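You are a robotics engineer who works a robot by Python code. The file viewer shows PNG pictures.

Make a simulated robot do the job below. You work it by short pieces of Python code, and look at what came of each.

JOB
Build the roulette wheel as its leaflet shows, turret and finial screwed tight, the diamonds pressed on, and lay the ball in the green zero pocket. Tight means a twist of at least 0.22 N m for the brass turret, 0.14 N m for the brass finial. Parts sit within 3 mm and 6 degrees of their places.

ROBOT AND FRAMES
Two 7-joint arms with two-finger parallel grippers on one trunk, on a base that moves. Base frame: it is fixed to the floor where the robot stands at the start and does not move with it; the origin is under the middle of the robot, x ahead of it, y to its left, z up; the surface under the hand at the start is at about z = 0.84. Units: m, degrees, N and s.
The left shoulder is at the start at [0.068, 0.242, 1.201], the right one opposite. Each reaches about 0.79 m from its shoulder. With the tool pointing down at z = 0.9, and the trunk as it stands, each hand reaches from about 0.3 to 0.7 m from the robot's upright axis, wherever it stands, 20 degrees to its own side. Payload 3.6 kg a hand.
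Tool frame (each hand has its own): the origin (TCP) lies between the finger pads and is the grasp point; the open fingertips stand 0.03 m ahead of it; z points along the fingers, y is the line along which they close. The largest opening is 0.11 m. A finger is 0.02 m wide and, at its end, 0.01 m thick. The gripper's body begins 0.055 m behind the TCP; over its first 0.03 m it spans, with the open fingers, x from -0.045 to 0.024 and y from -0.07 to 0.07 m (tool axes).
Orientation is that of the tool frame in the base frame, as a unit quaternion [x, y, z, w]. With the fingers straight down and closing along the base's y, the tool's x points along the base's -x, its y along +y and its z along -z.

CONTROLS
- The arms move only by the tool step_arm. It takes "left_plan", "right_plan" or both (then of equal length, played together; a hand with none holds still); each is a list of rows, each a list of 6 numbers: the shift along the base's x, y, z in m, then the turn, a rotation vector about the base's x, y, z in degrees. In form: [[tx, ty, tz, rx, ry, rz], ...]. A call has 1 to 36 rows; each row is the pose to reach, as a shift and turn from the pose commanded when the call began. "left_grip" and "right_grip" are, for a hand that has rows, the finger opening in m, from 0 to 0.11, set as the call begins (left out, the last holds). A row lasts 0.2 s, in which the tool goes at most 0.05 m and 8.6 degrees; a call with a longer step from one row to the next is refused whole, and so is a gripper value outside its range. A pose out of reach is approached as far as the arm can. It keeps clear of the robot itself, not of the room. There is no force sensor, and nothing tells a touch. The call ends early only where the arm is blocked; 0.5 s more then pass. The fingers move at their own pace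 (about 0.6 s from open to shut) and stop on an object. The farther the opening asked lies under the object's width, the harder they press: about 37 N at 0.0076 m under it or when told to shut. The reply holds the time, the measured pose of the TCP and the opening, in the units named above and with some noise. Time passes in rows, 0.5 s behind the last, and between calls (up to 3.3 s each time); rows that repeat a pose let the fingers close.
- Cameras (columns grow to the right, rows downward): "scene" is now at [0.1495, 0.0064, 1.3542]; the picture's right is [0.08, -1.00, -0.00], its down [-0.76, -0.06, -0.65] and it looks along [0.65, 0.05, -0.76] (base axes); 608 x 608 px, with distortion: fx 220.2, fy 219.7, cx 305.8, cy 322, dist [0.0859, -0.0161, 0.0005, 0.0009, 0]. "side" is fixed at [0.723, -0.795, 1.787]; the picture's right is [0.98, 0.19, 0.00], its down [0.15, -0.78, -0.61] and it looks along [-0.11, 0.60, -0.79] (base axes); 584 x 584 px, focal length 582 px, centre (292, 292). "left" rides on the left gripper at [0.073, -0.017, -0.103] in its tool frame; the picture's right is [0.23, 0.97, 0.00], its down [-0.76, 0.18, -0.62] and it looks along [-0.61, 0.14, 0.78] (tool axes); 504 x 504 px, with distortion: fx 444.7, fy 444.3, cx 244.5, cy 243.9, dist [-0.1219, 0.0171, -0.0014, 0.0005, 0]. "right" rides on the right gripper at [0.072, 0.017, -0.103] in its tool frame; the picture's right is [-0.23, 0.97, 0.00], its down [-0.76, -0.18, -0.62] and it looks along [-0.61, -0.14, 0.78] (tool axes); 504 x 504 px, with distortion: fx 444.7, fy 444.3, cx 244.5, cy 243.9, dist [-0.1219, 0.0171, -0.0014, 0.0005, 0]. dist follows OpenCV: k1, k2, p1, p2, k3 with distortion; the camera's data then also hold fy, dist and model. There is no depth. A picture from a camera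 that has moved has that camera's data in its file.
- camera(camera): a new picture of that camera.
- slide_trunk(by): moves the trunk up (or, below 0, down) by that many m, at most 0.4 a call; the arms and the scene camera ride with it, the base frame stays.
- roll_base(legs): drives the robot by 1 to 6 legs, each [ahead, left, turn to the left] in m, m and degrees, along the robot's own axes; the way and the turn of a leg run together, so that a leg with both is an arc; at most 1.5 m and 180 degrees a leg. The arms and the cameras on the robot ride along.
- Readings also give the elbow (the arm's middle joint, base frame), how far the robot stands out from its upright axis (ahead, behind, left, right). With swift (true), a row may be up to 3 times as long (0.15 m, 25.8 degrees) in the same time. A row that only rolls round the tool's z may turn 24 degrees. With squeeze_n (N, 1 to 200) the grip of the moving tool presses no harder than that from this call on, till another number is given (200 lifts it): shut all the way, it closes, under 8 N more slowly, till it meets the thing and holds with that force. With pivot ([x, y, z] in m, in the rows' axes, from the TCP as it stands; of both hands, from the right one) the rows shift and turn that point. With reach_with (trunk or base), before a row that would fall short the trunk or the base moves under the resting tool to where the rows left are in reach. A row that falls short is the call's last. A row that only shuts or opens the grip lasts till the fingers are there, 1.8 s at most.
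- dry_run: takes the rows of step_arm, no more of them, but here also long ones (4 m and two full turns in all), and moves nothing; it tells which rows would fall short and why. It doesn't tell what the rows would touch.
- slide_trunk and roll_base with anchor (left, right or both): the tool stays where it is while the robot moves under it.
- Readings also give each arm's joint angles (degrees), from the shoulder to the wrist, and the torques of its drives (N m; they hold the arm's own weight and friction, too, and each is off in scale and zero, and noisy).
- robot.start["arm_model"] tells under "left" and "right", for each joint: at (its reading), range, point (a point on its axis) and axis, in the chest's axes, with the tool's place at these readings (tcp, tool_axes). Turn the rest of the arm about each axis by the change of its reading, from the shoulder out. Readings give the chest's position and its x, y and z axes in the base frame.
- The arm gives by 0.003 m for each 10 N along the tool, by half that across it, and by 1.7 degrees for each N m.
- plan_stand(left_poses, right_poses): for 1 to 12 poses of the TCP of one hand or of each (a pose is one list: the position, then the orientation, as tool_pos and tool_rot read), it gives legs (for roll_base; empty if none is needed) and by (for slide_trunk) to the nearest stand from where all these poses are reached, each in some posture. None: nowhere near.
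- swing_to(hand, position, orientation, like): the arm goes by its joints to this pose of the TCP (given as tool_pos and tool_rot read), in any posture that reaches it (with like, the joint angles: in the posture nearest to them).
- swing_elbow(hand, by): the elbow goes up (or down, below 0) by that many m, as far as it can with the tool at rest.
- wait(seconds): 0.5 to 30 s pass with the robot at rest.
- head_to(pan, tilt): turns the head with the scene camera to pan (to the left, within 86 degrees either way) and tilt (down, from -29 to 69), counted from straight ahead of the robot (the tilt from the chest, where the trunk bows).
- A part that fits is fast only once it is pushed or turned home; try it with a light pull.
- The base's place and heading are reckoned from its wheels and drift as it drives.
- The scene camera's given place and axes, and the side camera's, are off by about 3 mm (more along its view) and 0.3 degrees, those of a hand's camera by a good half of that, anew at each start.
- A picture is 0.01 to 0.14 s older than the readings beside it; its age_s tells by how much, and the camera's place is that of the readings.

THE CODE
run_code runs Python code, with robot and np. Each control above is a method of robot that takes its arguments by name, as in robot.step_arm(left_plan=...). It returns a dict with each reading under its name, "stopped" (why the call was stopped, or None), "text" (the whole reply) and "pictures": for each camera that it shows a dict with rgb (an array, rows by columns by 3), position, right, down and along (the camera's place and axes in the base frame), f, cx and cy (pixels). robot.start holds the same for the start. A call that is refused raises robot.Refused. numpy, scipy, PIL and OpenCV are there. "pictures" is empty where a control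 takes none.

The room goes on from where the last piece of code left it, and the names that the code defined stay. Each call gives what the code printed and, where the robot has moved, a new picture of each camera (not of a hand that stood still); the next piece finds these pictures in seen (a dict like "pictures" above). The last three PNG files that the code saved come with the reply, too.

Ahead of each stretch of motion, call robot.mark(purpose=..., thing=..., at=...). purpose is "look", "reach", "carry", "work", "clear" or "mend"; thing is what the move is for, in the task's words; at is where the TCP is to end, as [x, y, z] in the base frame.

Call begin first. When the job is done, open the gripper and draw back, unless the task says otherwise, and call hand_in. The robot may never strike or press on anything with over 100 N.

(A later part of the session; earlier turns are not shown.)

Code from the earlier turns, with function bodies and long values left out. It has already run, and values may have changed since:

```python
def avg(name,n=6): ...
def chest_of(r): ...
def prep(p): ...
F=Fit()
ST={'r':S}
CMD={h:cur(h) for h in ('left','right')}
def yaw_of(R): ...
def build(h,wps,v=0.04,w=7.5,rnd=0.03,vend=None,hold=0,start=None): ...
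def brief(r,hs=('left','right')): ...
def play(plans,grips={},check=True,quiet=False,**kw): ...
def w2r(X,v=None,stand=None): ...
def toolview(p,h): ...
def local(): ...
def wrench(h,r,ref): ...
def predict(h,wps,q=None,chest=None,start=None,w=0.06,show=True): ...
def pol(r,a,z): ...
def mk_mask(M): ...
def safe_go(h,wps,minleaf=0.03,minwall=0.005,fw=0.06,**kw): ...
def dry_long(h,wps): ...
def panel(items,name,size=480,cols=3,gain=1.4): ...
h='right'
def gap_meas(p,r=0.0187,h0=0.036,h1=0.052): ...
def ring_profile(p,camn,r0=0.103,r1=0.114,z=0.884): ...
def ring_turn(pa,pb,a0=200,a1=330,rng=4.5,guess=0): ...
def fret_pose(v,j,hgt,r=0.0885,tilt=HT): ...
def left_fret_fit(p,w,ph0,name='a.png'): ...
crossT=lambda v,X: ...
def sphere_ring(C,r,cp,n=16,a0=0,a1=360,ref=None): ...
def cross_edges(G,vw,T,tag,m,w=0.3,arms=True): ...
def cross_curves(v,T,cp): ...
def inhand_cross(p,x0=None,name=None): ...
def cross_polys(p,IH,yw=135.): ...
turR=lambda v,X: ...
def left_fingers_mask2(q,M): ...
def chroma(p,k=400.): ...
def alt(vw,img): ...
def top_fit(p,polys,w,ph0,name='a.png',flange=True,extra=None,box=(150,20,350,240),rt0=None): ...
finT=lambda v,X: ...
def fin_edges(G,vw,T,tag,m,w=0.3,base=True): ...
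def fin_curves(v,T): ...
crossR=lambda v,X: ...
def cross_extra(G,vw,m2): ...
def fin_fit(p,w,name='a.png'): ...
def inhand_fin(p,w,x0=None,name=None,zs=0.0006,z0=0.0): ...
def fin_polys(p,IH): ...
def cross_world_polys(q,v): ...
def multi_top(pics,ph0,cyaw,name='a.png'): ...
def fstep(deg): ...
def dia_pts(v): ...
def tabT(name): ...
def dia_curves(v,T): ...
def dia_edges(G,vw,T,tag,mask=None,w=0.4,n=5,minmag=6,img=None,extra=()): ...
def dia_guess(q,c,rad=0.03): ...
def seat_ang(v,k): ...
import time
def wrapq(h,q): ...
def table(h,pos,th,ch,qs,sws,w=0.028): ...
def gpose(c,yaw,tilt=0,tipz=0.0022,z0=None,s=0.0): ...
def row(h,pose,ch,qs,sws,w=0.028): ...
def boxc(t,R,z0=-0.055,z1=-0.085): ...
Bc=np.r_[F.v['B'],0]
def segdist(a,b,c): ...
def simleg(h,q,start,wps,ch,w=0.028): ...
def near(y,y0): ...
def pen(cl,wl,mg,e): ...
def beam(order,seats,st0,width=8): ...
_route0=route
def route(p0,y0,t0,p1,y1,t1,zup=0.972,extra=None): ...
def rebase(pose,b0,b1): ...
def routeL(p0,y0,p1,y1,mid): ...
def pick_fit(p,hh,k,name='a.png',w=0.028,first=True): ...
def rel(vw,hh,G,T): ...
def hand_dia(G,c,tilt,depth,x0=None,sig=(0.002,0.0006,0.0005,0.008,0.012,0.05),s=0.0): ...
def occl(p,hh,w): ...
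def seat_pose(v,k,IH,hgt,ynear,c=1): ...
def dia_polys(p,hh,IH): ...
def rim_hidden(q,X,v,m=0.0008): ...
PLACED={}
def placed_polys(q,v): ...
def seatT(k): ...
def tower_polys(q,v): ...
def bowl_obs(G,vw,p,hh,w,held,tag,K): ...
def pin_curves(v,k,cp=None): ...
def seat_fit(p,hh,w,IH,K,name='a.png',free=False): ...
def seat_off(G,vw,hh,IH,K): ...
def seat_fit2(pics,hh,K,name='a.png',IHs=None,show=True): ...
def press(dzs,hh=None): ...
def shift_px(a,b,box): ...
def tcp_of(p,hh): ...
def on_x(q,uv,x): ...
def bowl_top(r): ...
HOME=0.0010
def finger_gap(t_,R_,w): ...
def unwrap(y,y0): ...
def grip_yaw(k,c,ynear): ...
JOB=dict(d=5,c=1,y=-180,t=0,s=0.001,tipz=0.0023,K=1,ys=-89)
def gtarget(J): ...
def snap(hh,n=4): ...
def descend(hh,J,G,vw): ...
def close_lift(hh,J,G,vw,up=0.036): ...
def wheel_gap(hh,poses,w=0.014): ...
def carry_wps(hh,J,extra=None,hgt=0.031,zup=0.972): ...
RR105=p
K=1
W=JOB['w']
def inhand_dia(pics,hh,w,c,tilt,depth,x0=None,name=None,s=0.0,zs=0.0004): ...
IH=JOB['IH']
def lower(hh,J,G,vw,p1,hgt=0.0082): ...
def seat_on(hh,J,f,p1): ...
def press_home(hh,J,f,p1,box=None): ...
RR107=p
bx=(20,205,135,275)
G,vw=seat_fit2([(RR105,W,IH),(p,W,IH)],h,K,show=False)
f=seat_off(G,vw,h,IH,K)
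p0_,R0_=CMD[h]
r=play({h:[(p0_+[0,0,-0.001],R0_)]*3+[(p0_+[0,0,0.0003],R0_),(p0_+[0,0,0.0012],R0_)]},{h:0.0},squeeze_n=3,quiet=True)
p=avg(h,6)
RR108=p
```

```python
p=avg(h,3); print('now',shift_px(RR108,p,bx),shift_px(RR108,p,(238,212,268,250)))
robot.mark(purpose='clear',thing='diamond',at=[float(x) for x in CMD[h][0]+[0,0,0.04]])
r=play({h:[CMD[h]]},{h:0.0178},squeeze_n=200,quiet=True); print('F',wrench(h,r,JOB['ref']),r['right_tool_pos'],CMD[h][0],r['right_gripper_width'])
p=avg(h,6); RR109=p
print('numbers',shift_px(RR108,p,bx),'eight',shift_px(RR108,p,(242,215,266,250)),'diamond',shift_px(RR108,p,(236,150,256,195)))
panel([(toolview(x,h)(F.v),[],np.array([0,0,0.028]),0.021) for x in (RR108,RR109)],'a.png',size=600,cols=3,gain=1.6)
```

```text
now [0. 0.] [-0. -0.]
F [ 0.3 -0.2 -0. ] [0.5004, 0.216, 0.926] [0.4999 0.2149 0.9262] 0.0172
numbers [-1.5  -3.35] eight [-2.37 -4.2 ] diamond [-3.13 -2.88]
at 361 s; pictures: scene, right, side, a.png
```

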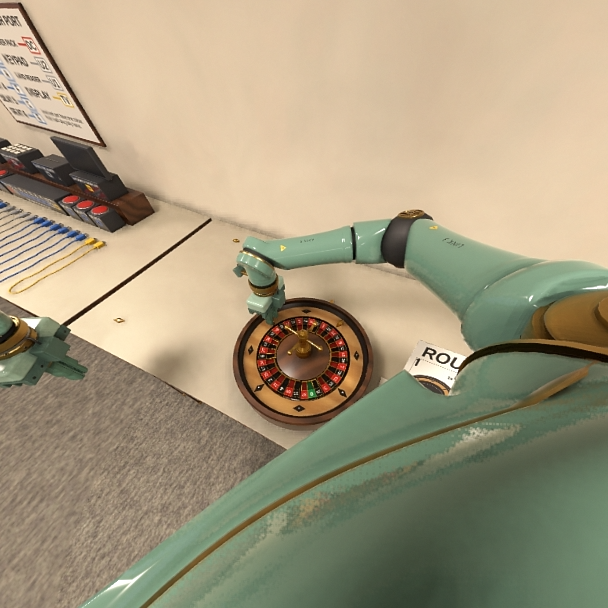

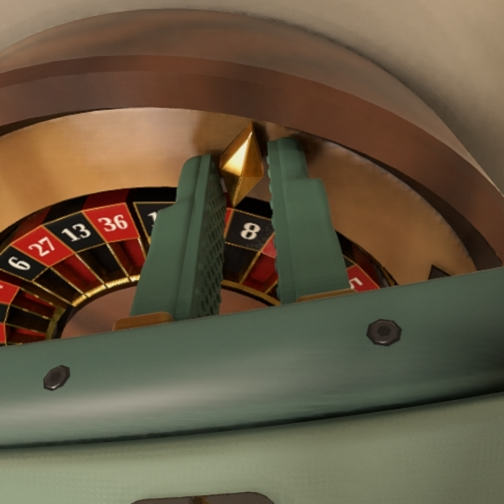

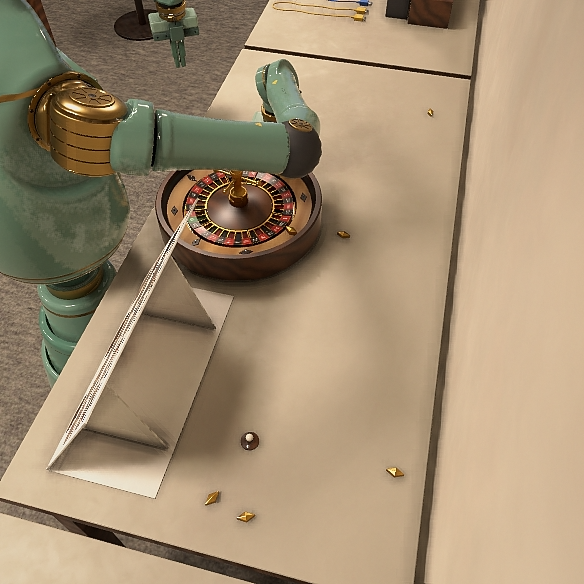

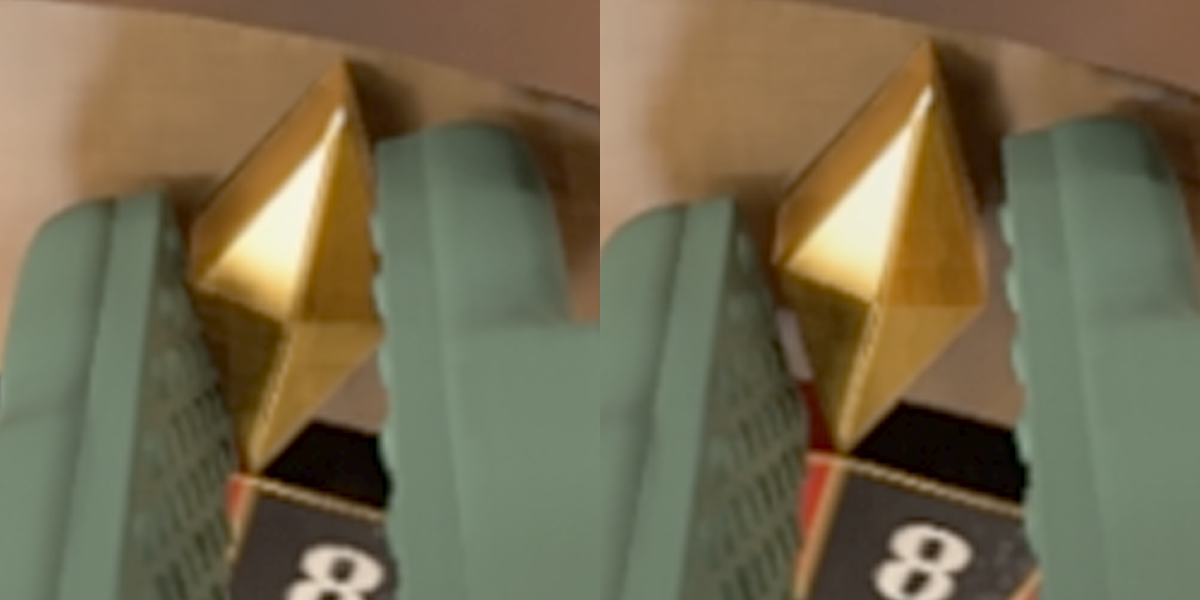

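```python
PLACED[1]=5
ch=chest_of(ST['r']); q0=np.array(ST['r']['right_joint angles']); st0=(0,q0,CMD[h][0].copy(),yaw_of(CMD[h][1]),0,(7,1),[])
TILT={6:[12],7:[0,12],8:[12,20]}; t0=time.time()
for order in ([6,8,7],[8,7,6],[7,8,6],[6,7,8]):
    B3=beam(order,(0,2,3),st0,6); print(order,round(time.time()-t0))
    for b in B3[:2]: print(round(b[0]),b[6])
```

```text
[6, 8, 7] 19
594 [('d6', -1, -33, 12, 76, 8, 3, -34), ('k3', -52, 47, 11, 5, -98), ('d8', -1, -149, 20, 63, 8, 3, -42), ('k2', -187, 37, 17, 2, -102), ('d7', 1, -129, 0, 54, 10, 2, -55), ('k0', -44, 63, 10, 2, -95)]
598 [('d6', -1, -33, 12, 76, 8, 3, -34), ('k3', -52, 47, 11, 5, -98), ('d8', -1, -149, 20, 63, 8, 3, -42), ('k2', -187, 37, 17, 2, -102), ('d7', 1, -129, 0, 54, 10, 2, -55), ('k0', -224, 69, 10, 2, -92)]
[8, 7, 6] 33
1585 [('d8', -1, -149, 20, 72, 9, 3, -46), ('k2', -187, 46, 16, 2, -98), ('d7', 1, -309, 0, 61, 8, 3, -43), ('k0', -224, 45, 13, 5, -105), ('d6', 1, -340, 12, 57, 9, 7, -21), ('k3', -359, 83, 0, 1, -61)]
1680 [('d8', -1, -149, 20, 72, 9, 3, -46), ('k2', -187, 46, 16, 2, -98), ('d7', 1, -129, 12, 61, 11, 3, -53), ('k0', -44, 60, 12, 5, -95), ('d6', -1, -33, 12, 73, 14, 5, -33), ('k3', -52, 26, 0, 5, -107)]
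[7, 8, 6] 48
1571 [('d7', -1, -182, 0, 59, 10, 2, -52), ('k0', -97, 60, 11, 2, -97), ('d8', 1, -96, 20, 57, 8, 3, -30), ('k2', 46, 58, 0, 5, -90), ('d6', -1, -33, 12, 73, 3, 5, -33), ('k3', -52, 41, 8, 5, -101)]
1665 [('d7', -1, -182, 0, 59, 10, 2, -52), ('k0', -97, 60, 11, 2, -97), ('d8', 1, -96, 20, 57, 8, 3, -30), ('k3', 1, 63, 0, 5, -91), ('d6', -1, -33, 12, 79, 3, 5, -34), ('k2', -187, 29, 25, 5, -106)]
[6, 7, 8] 64
741 [('d6', -1, -33, 12, 76, 8, 3, -34), ('k3', -52, 47, 11, 5, -98), ('d7', 1, -129, 0, 63, 10, 3, -48), ('k0', -44, 53, 12, 2, -101), ('d8', 1, -96, 12, 64, 7, 3, -24), ('k2', 46, 32, 0, 5, -103)]
1508 [('d6', -1, -33, 12, 76, 8, 3, -34), ('k3', -52, 47, 11, 5, -98), ('d7', 1, -129, 0, 63, 10, 3, -48), ('k0', -44, 53, 12, 2, -101), ('d8', 1, -96, 20, 57, 8, 3, -24), ('k2', 46, 58, 0, 5, -90)]
at 361 s; pictures: none, as the robot has not moved
```

```python
JOB=dict(d=6,c=-1,y=-33,t=12,s=0.002,tipz=0.0032,K=3,ys=-52)
def approach_wps(hh,J,y0,t0,extra=None,zup=0.972):
    g=gtarget(J); gp=w2r(g[0]); p0_,R0_=CMD[hh]; hov=gp+[0,0,0.024]-0.005*np.r_[g[1].apply([0,0,1])[:2],0]/0.2*(J['t']>0)
    wps=(route if hh=='right' else _route0)(p0_,unwrap(yaw_of(R0_),y0),t0,hov,grip_yaw(J['d'],J['c'],J['y']),J['t'],zup=zup,extra=extra); wps[-1]=(hov,g[1],0.022)
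    wps[0]=(wps[0][0]+0.06*np.r_[(wps[1][0]-wps[0][0])[:2],0],wps[0][1]); return [(p0_+[0,0,0.012],R0_,0.008),(p0_+[0,0,0.032],R0_,0.025)]+wps,gp
wps,gp=approach_wps(h,JOB,-91,0); print([w_[0].round(3) for w_ in wps]); print(wheel_gap(h,build(h,wps,v=0.01)[6:],0.018)); print(dry_long(h,wps))
robot.mark(purpose='reach',thing='diamond',at=[float(x) for x in gp])
r=safe_go(h,wps,fw=0.018,v=0.04,hold=1)
p=snap(h); RR110=p; G,vw=pick_fit(p,h,6,w=0.0178); rel(vw,h,G,tabT('p')); print(p['zs'])
```

```text
[array([0.5  , 0.215, 0.938]), array([0.5  , 0.215, 0.958]), array([0.518, 0.18 , 0.972]), array([ 0.795, -0.37 ,  0.935]), array([ 0.821, -0.421,  0.896])]
gap to turret 0.031, to rim 0.011
5 rows: every row is in reach
model: leaf 0.064 wall 0.012 low 0.108 margin 21 j3 [  79.   98. -126.   60.  -79.   45. -148.]
right pos [ 0.8195 -0.4208  0.8961] yaw -33.2 z-axis [ 0.171 -0.115 -0.978] w 0.0172 err mm [-1.2  0.2  0.2] 
   q [78.5, 98.3, -125.3, 60.8, -79.8, 46.0, -147.0] tau [0.51, 6.05, 4.56, -2.76, -0.22, -0.32, 0.02] elbow [0.562, -0.3867, 1.2618]
t 366.5 base [0.0958, -0.0886, 54.6] chest [0.1118, -0.0652, 1.2731] stopped: None
 d n42 0.18/+0.17;
diamond 6 [  0.8252  -0.4287 171.8359] +- [0.0002 0.0001 0.7963] moved [-0.3 -0.8 -1.6]
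diamond foot in tool mm [ 2.4  -0.5  57.33] tip corners over table [25.21 29.25] yaw -33.4
(np.float64(0.8958), 0.8961, np.float64(0.8959))
at 366 s; pictures: scene, right, side, a.png
```

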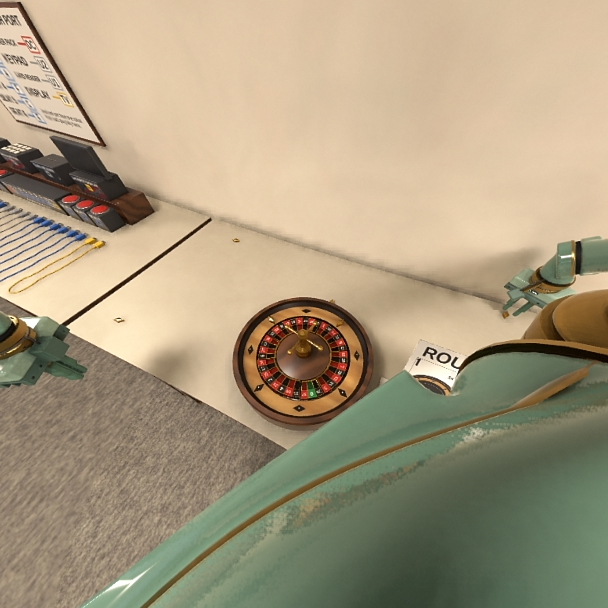

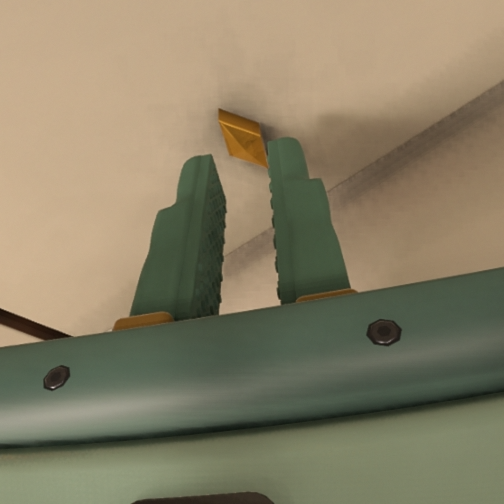

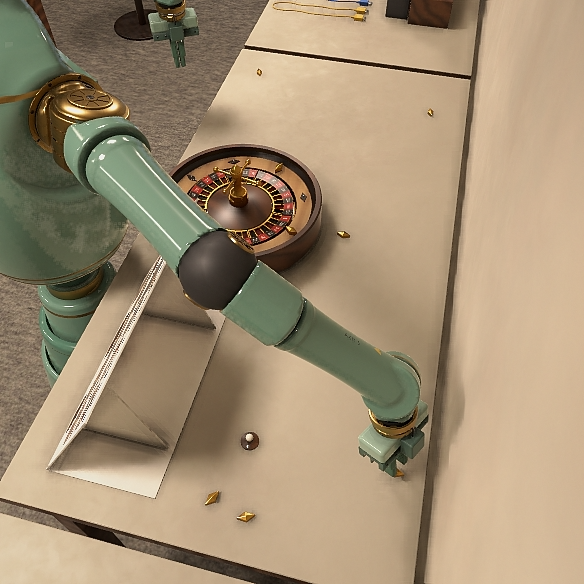

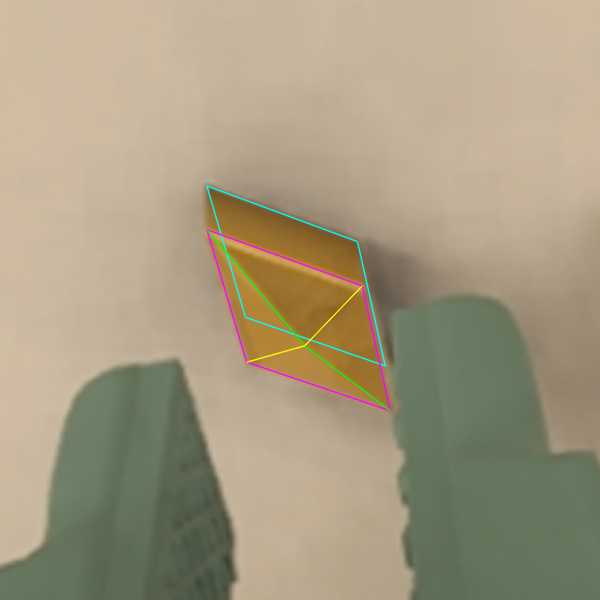

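```python
G,vw,RR111=descend(h,JOB,G,vw)
r=close_lift(h,JOB,G,vw); brief(r,[h])
```

```text
d n45 0.27/+0.27;
diamond 6 [  0.8254  -0.4282 171.6908] +- [0.0002 0.0001 0.5558] moved [ 0.2  0.5 -0.1]
diamond foot in tool mm [ 2.91 -0.8  32.37] tip corners over table [0.88 4.99] yaw -34.5
z (np.float64(0.8711), 0.8718, np.float64(0.8719))
fix mm [-0.6 -0.4  0.2]
width 0.0127 z (np.float64(0.8711), 0.8711, np.float64(0.8721)) depth 2.75
width 0.0127
in hand mm [ 0.06 -0.04 -0.04] deg [-0.01  0.02 -0.32] sd [0.23 0.11 0.36] [0.34 0.56 0.68]
 ih0 n32 0.11/+0.01; ih1 n32 0.06/+0.00;
right pos [ 0.8252 -0.4238  0.9089] yaw -34.9 z-axis [ 0.169 -0.118 -0.978] w 0.0127 err mm [0.9 1.1 0.8] 
   q [77.8, 99.1, -122.1, 60.0, -81.5, 49.3, -147.5] tau [0.36, 6.01, 4.73, -3.28, -0.2, -0.18, -0.06] elbow [0.5606, -0.3904, 1.262]
t 369.6 base [0.0958, -0.0886, 54.6] chest [0.1117, -0.0652, 1.2731] stopped: None
at 370 s; pictures: scene, right, side, a.png
```

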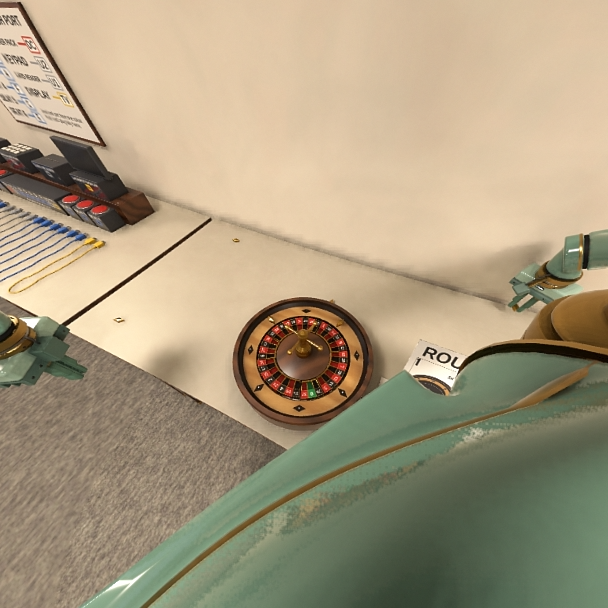

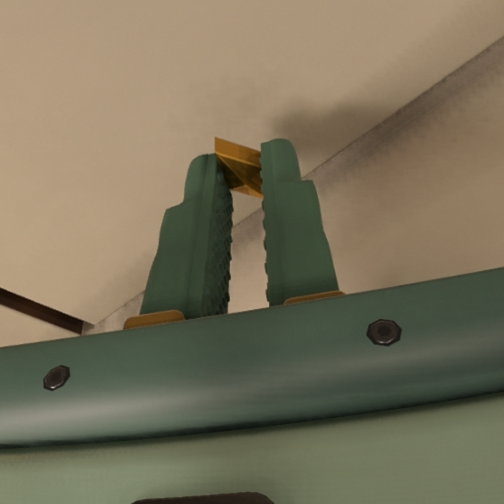

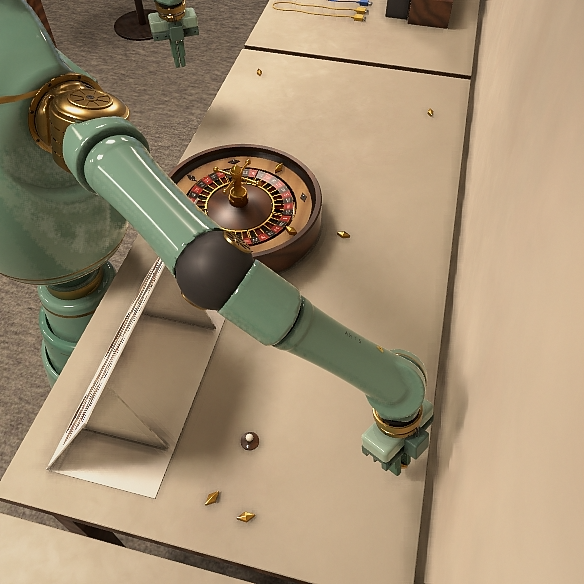

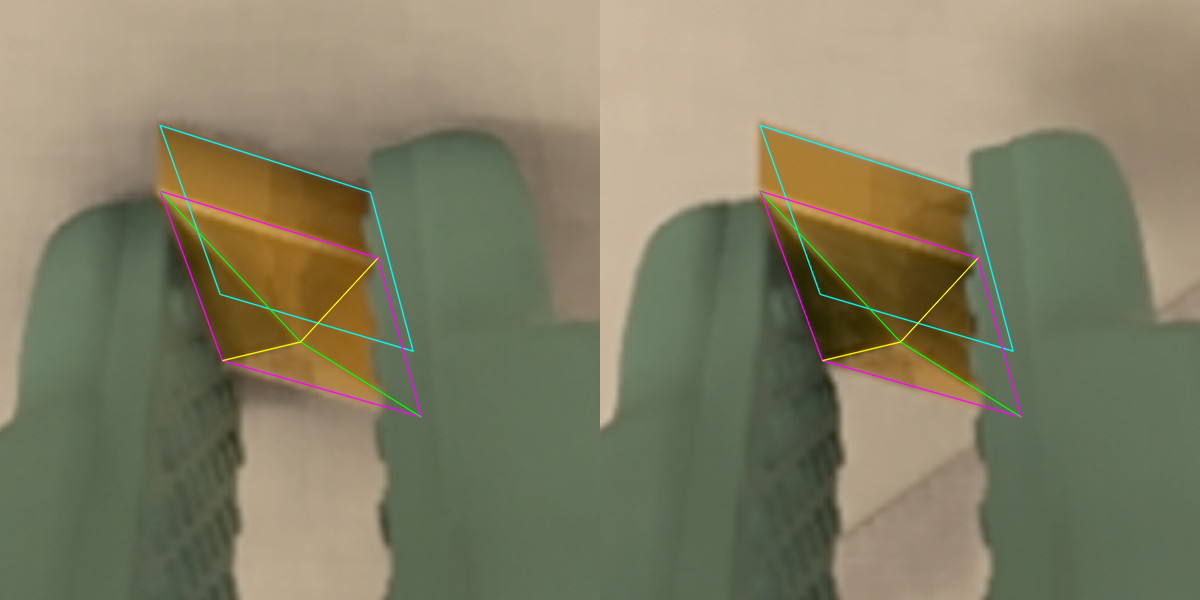

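```python
wps=carry_wps(h,JOB); print([w_[0].round(3) for w_ in wps]); print(wheel_gap(h,build(h,wps,v=0.01))); print(dry_long(h,wps)); predict(h,wps,w=0.014)
print('higher'); 
wps2=carry_wps(h,JOB,extra=[[0.66,-0.05,1.0],Bc+pol(0.14,25,0.985),Bc+pol(0.125,75,0.978),Bc+pol(0.125,115,0.975)]); predict(h,wps2,w=0.014)
```

```text
[array([ 0.809, -0.392,  0.935]), array([0.573, 0.127, 0.975]), array([0.49 , 0.204, 0.975]), array([0.395, 0.208, 0.975]), array([0.317, 0.161, 0.972]), array([0.308, 0.155, 0.953])]
gap to turret 0.033, to rim 0.010
6 rows: every row is in reach
   [ 0.809 -0.392  0.935] q [  74.  105. -110.   74.  -99.   55. -135.] err 0.000 marg 32 j3 sw -58 leaf 0.110 upper wall 0.016 low 0.13
   [0.573 0.127 0.975] q [  80.   46.  -90.  101. -144.  113.  -59.] err 0.000 marg 20 j5 sw -90 leaf 0.085 upper wall 0.035 low 0.15
   [0.49  0.204 0.975] q [  80.   28.  -90.   92. -145.  117.  -51.] err 0.000 marg 19 j5 sw -93 leaf 0.074 upper wall 0.214 low 0.19
   [0.395 0.208 0.975] q [  78.   18.  -90.   96. -148.  122.  -38.] err 0.000 marg 16 j5 sw -96 leaf 0.068 upper wall 0.260 low 0.19
   [0.317 0.161 0.972] q [  74.   14.  -91.  108. -152.  128.  -23.] err 0.000 marg 12 j5 sw -99 leaf 0.059 upper wall 0.292 low 0.17
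   [0.308 0.155 0.953] q [  72.   13.  -92.  108. -154.  126.  -22.] err 0.000 marg 10 j5 sw -100 leaf 0.053 upper wall 0.316 low 0.15
higher
   [ 0.814 -0.402  0.935] q [  75.  105. -111.   71.  -96.   55. -138.] err 0.000 marg 30 j7 sw -58 leaf 0.110 upper wall 0.013 low 0.13
   [ 0.66 -0.05  1.  ] q [  75.   81.  -85.  117. -141.  105.  -78.] err 0.000 marg 23 j5 sw -86 leaf 0.101 upper wall 0.029 low 0.15
   [0.565 0.15  0.985] q [  78.   42.  -86.   98. -147.  118.  -62.] err 0.000 marg 17 j5 sw -94 leaf 0.080 upper wall 0.194 low 0.20
   [0.47  0.211 0.978] q [  78.   25.  -86.   92. -150.  122.  -52.] err 0.000 marg 14 j5 sw -97 leaf 0.068 upper wall 0.223 low 0.19
   [0.385 0.204 0.975] q [  75.   18.  -87.   98. -153.  127.  -40.] err 0.000 marg 11 j5 sw -99 leaf 0.062 upper wall 0.270 low 0.17
   [0.316 0.16  0.972] q [  72.   14.  -88.  109. -156.  132.  -27.] err 0.000 marg 8 j5 sw -103 leaf 0.053 upper wall 0.297 low 0.15
   [0.308 0.155 0.953] q [  69.   13.  -89.  108. -158.  131.  -25.] err 0.000 marg 6 j5 sw -104 leaf 0.045 upper wall 0.318 low 0.14
at 370 s; pictures: scene, side
```

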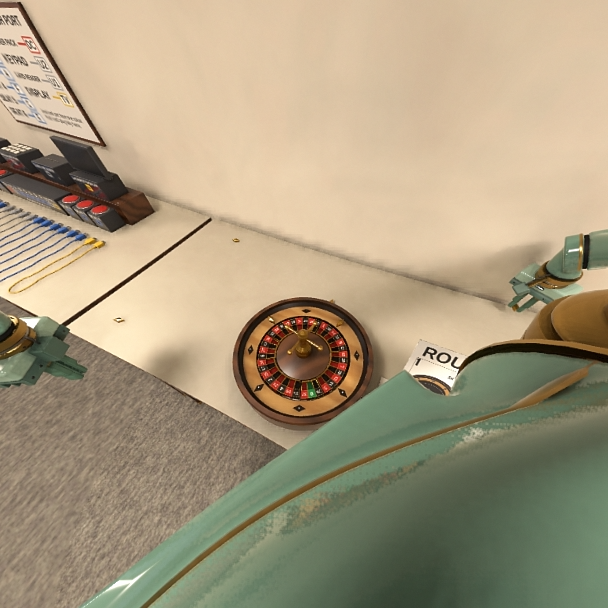

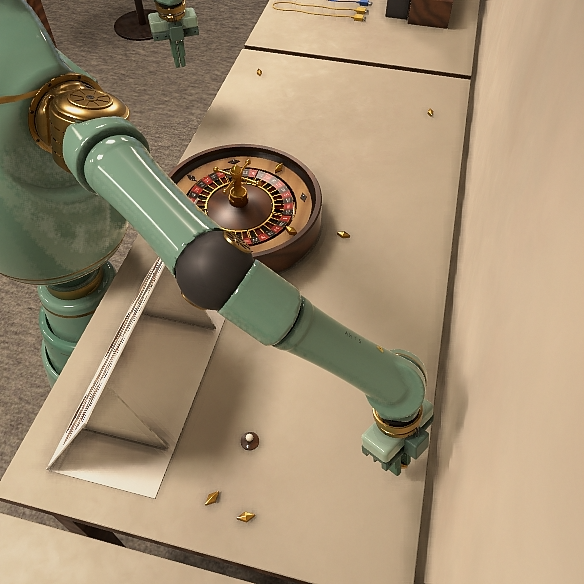

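```python
r=safe_go(h,wps,fw=0.014,v=0.04,hold=1)
p=snap(h,6); RR112=p; print(r['right_gripper_width']); K=JOB['K']; IH=JOB['IH']; W=JOB['w']
G,vw=seat_fit2([(p,W,IH)],h,K); f=seat_off(G,vw,h,IH,K)
```

```text
model: leaf 0.052 wall 0.011 low 0.126 margin 10 j5 [  72.   13.  -92.  108. -154.  127.  -22.]
right pos [0.3089 0.1562 0.9538] yaw -52.4 z-axis [ 0.129 -0.161 -0.978] w 0.0126 err mm [0.8 0.8 0.3] 
   q [78.3, 12.8, -98.2, 108.6, -143.4, 116.9, -14.1] tau [12.16, -0.76, 6.97, 1.56, -0.05, -0.04, -0.04] elbow [0.5275, 0.0276, 1.176]
t 375.5 base [0.0958, -0.0886, 54.6] chest [0.1113, -0.0624, 1.2716] stopped: None
0.0126
 0in n20 0.13/+0.13; 0out n19 0.15/+0.12; 0rim n7 0.23/+0.19; 0K n32 0.11/+0.10; w0_3 n9 0.13/-0.11; w0_8 n20 1.32/+1.32; w0_4 n17 0.38/-0.38;
n [-0.08  0.24  0.38  0.42  0.53  0.39] sd [1.45 1.39 1.33 0.28 0.36 0.65] rimi [0.1655] phx [-131.7841] rt [-0.0009  0.0003  0.0001  0.0023  0.0014]
foot from seat mm [ 0.46  1.28 31.41] (toward camera 0.74, across 1.15) yaw 0.16 lean [-0.06 -0.1 ]
at 375 s; pictures: scene, right, side, a.png
```

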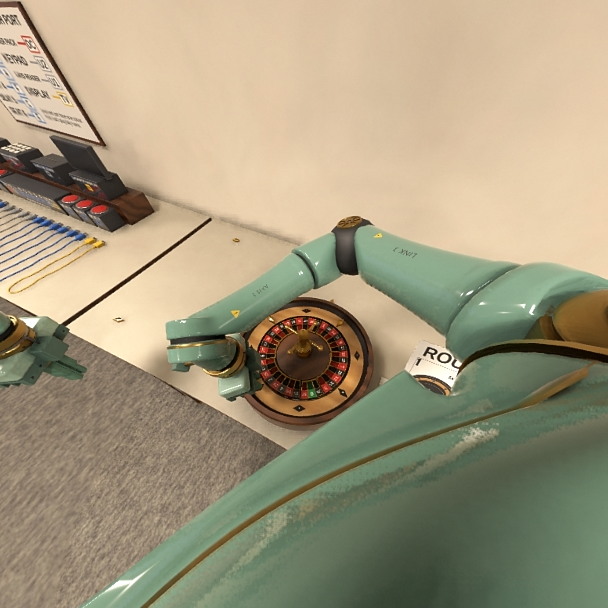

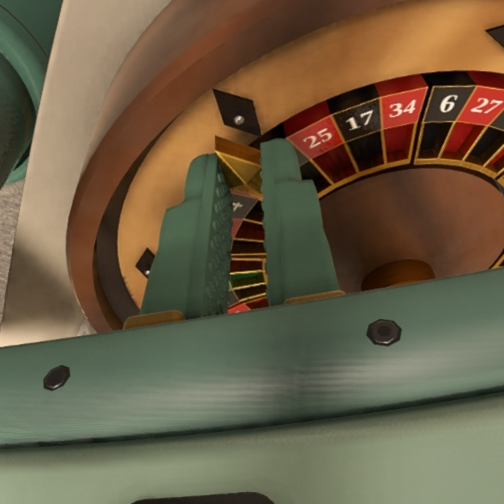

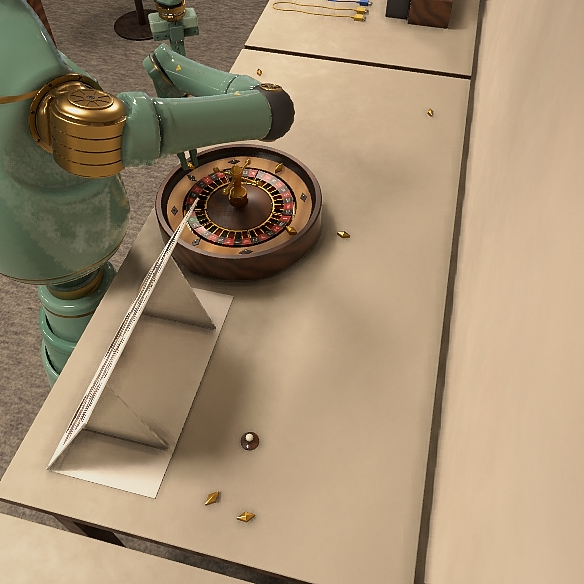

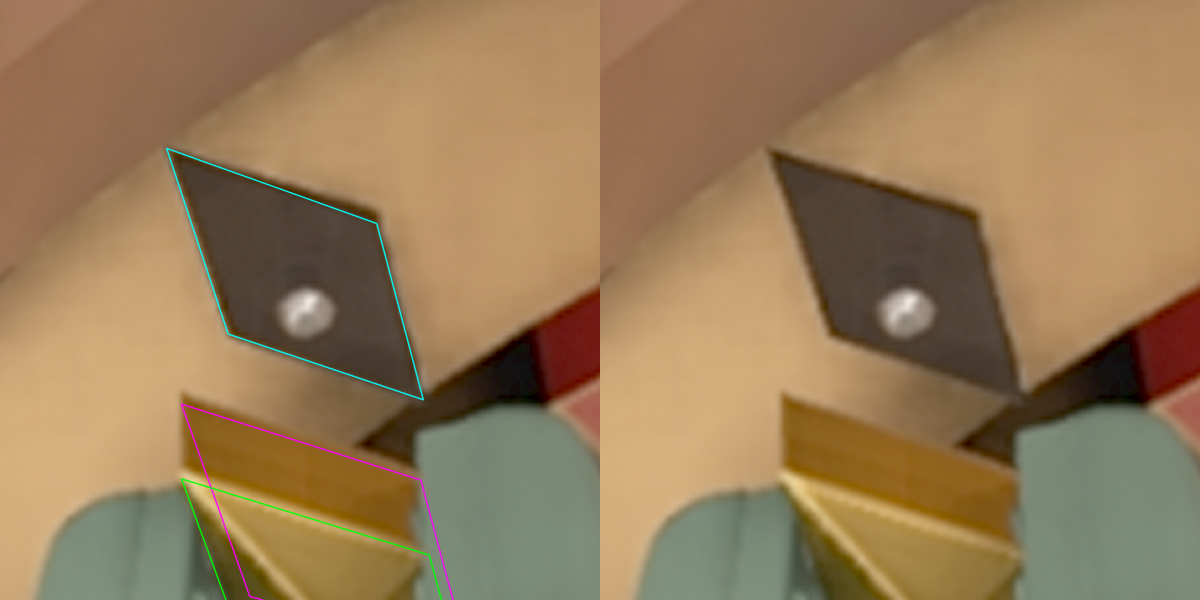

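```python
T=lambda v,X:IH[0]+IH[1].apply(X)
panel([(toolview(pp,h)(F.v),dia_curves(F.v,T)[:2],np.array([0,0,0.028]),0.018) for pp in (JOB['pics'][1],RR112)],'b.png',size=700)
G2=local(); Tn,pose=hand_dia(G2,JOB['c'],JOB['t'],JOB['depth'],JOB['ih'],s=JOB['s'],sig=(0.002,0.00015,0.0004,0.006,0.01,0.02))
for pp in (JOB['pics'][1],RR112):
    G2.obs=[]; tv=toolview(pp,h); dia_edges(G2,tv,Tn,'e',mk_mask(occl(pp,h,W)),w=0.3,img=prep(pp)['_f'],minmag=8); G2.solve((2,1.2),show=False); print((G2.v['ih'][:3]*1e3).round(2),np.degrees(G2.v['ih'][3:]).round(2)); G2.report()
```

```text
[ 0.21 -0.05 -0.12] [-0.01 -0.07  0.05]
 e n25 0.32/-0.32;
[ 0.67 -0.    0.  ] [-0.    0.    0.06]
 e n15 0.16/-0.03;
at 375 s; pictures: b.png
```

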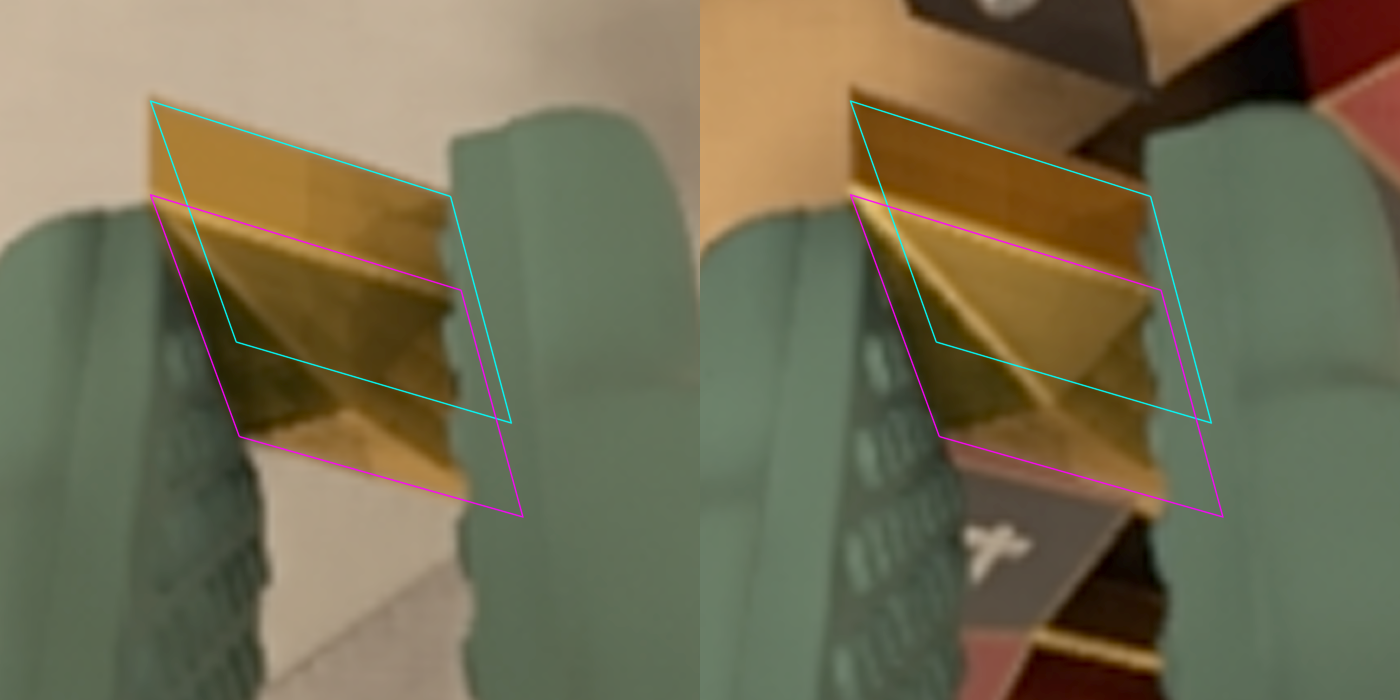

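```python
JOB['IH']=IH=(IH[0]+[0.0002,0,0.0001],IH[1])
G,vw,f,RR113=lower(h,JOB,G,vw,RR112)
```

```text
move mm [ -0.3  -1.4 -23.1] gap (1.6, 4.6)
 0in n20 0.15/+0.15; 0out n19 0.14/+0.11; 0rim n8 0.27/+0.17; 0K n32 0.11/+0.10; w0_3 n9 0.12/-0.11; w0_8 n21 0.58/+0.43; w0_4 n17 0.29/-0.29; 1in n14 0.09/+0.09; 1out n11 0.09/-0.08; 1rim n6 0.14/-0.07; 1K n9 0.04/-0.03; w1_8 n17 0.55/+0.53; w1_4 n10 0.30/-0.30;
n [ 0.05  0.11  0.38  1.17 -0.46 -0.27] sd [1.46 1.41 1.35 0.31 0.3  0.63] rimi [0.1655] phx [-131.8568] rt [-0.0009  0.0003  0.0001  0.0014  0.0018]
foot from seat mm [0.14 0.34 7.1 ] (toward camera 0.19, across 0.32) yaw -0.26 lean [-0.16 -0.05]
z (np.float64(0.9302), 0.9289, np.float64(0.9304)) width 0.0126
at 377 s; pictures: scene, right, side, a.png
```

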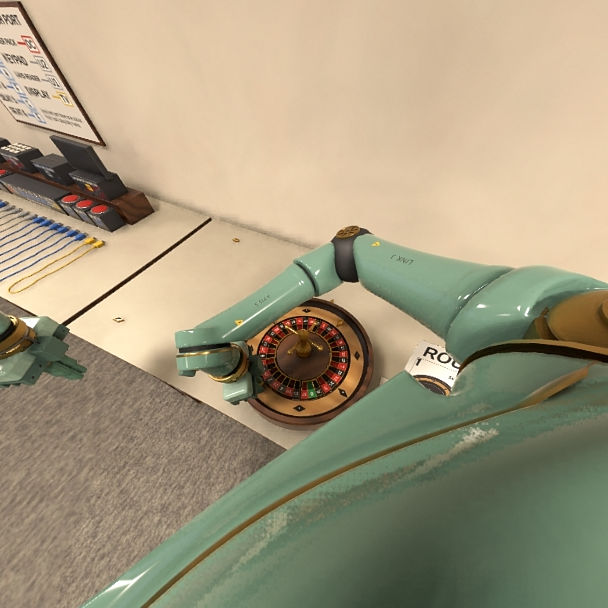

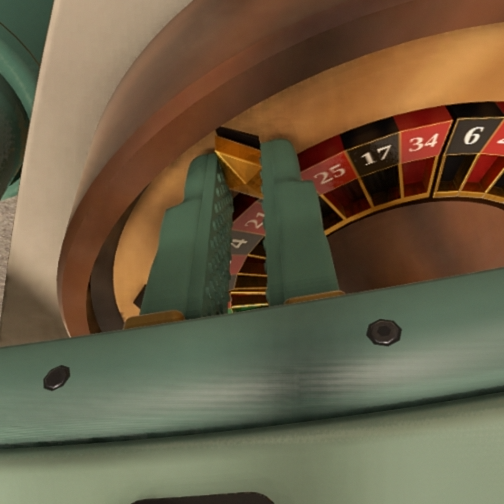

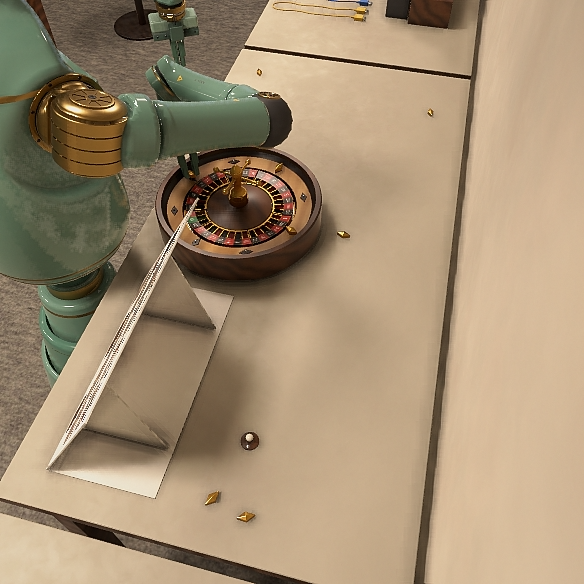

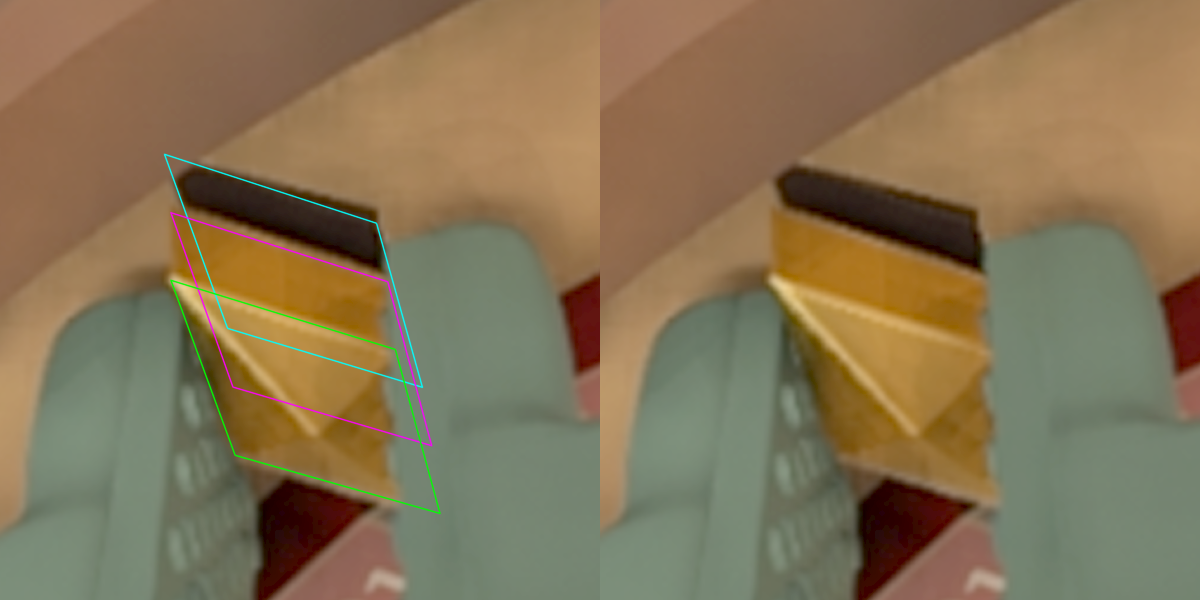

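```python
f=seat_on(h,JOB,f,RR112)
assert f[2]<0.0032
f=press_home(h,JOB,f,RR112)
print(shift_px(JOB['on'],JOB['home'],(320,120,480,210)),shift_px(JOB['on'],JOB['home'],(222,145,258,190)))
```

```text
F [-0.3  2.4  0.2]
foot from seat mm [-0.46 -0.15  1.37] (toward camera 0.16, across -0.46) yaw -0.24 lean [-0.1  -0.25]
F [ 1.3  0.5 14.3] [0.3067, 0.1557, 0.9239] [0.3077 0.1537 0.9187]
foot from seat mm [-0.02  0.07  1.06] (toward camera 0.07, across 0.02) yaw -0.27 lean [-0.07 -0.07]
[-0.8   0.76] [0.12 0.07]
at 379 s; pictures: scene, right, side, a.png
```

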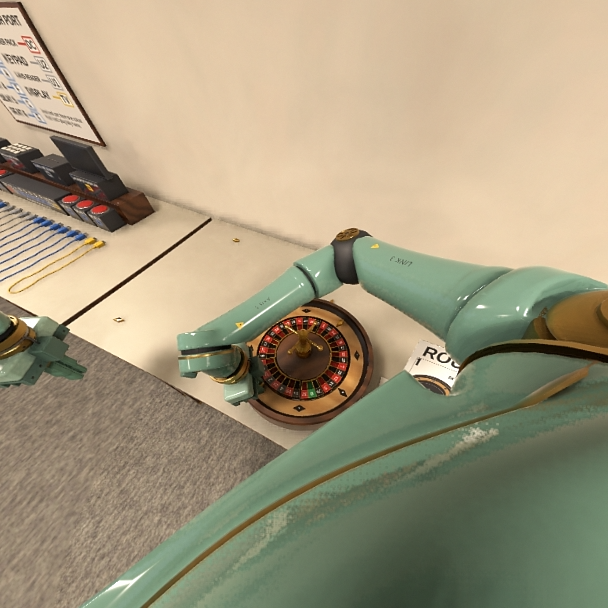

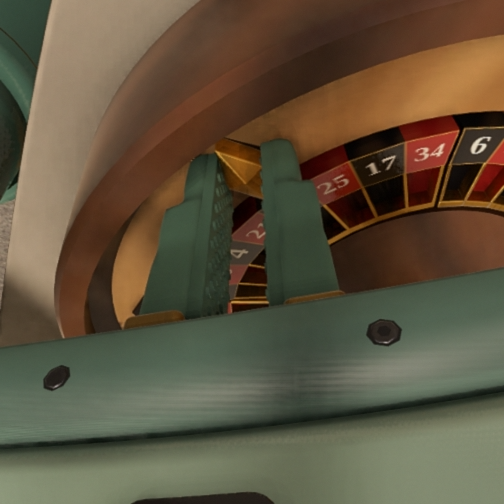

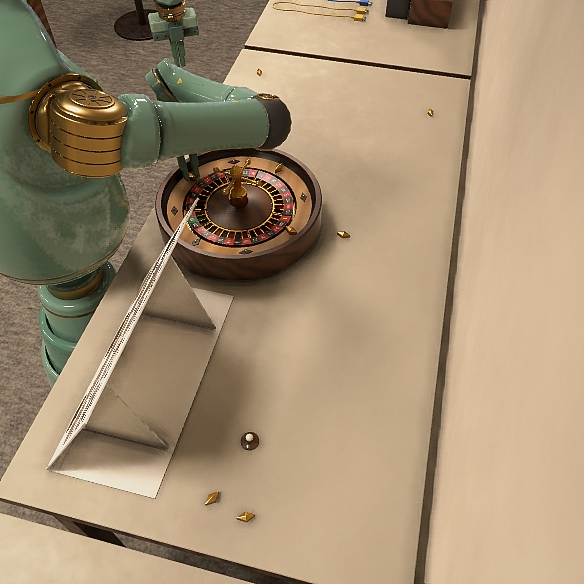

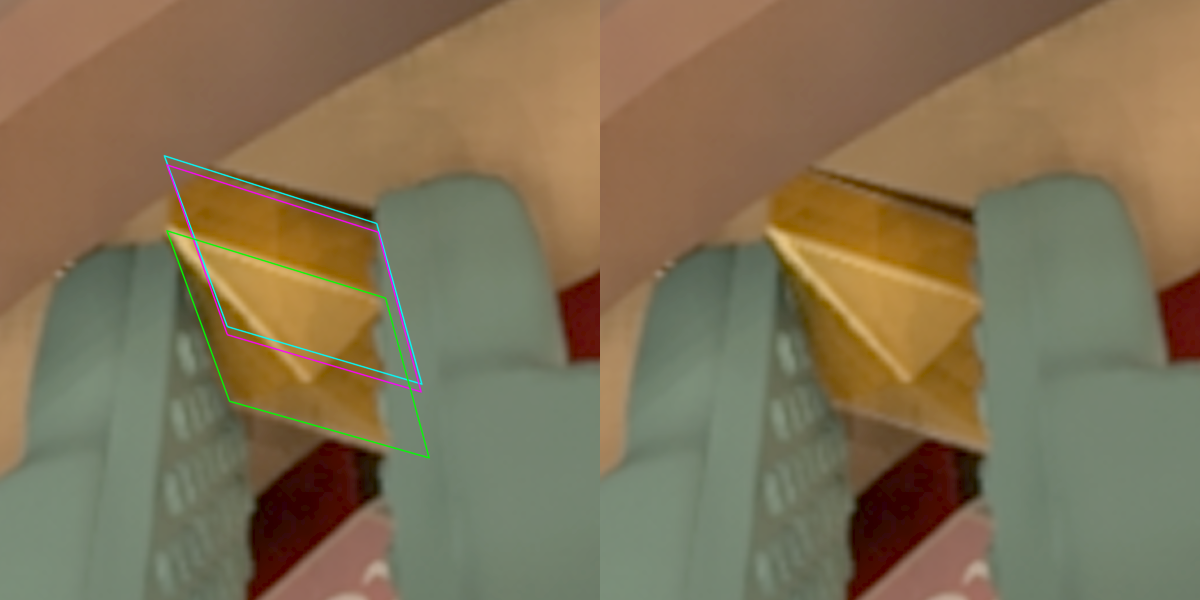

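```python
def ease(hh,J,box,pull=0.0012):
    up=ST['r'][hh+'_tool_pos'][2]-CMD[hh][0][2]; up=float(np.clip((up+J['Fz']/2700)/2,0.004,0.0065))+pull
    r=press((-up*0.55,-up),hh); p=avg(hh,4); print('raised %.1f mm: F'%(up*1e3),wrench(hh,r,J['ref']),'tcp-cmd mm %.1f'%((r[hh+'_tool_pos'][2]-CMD[hh][0][2])*1e3),'picture shift px',shift_px(J['home'],p,box)); J['pull']=p; PLACED[J['K']]=J['d']
ease(h,JOB,(320,120,480,210))
ch=chest_of(ST['r']); q0=np.array(ST['r']['right_joint angles']); st0=(0,q0,CMD[h][0].copy(),yaw_of(CMD[h][1]),12,(7,1,3),[])
TILT={7:[0,12],8:[12,20]}
for order in ([8,7],[7,8]):
    B3=beam(order,(0,2),st0,8); print(order)
    for b in B3[:4]: print(round(b[0]),b[6])
```

```text
raised 6.4 mm: F [-2.   2.8 -6. ] tcp-cmd mm -1.3 picture shift px [0.21 0.17]
[8, 7]
296 [('d8', -1, -149, 20, 53, 11, 3, -55), ('k2', -187, 60, 12, 2, -90), ('d7', 1, -129, 12, 48, 11, 2, -65), ('k0', -44, 71, 11, 2, -87)]
334 [('d8', -1, -149, 20, 53, 11, 3, -55), ('k2', -187, 60, 12, 2, -90), ('d7', 1, -309, 0, 48, 8, 2, -58), ('k0', -224, 65, 9, 2, -93)]
356 [('d8', -1, -149, 12, 43, 7, 2, -55), ('k2', -187, 56, 7, 2, -93), ('d7', 1, -129, 12, 62, 13, 3, -58), ('k0', -44, 64, 13, 2, -92)]
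431 [('d8', -1, -149, 12, 43, 7, 2, -55), ('k2', -187, 56, 7, 2, -93), ('d7', 1, -309, 0, 55, 9, 2, -54), ('k0', -224, 60, 10, 2, -96)]
[7, 8]
277 [('d7', 1, -129, 12, 60, 13, 2, -59), ('k0', -44, 64, 13, 2, -92), ('d8', -1, -149, 20, 70, 10, 3, -47), ('k2', -187, 45, 15, 2, -98)]
348 [('d7', 1, -129, 12, 60, 13, 2, -59), ('k0', -44, 64, 13, 2, -92), ('d8', -1, -149, 12, 54, 10, 2, -49), ('k2', -187, 43, 10, 2, -100)]
516 [('d7', 1, -129, 0, 46, 8, 2, -59), ('k0', -44, 66, 8, 2, -92), ('d8', -1, -149, 12, 59, 10, 3, -46), ('k2', -187, 36, 11, 2, -103)]
582 [('d7', -1, -182, 0, 57, 10, 2, -53), ('k0', -97, 58, 10, 2, -97), ('d8', 1, -96, 12, 56, 8, 3, -33), ('k2', 46, 31, 0, 5, -103)]
at 379 s; pictures: scene, side
```

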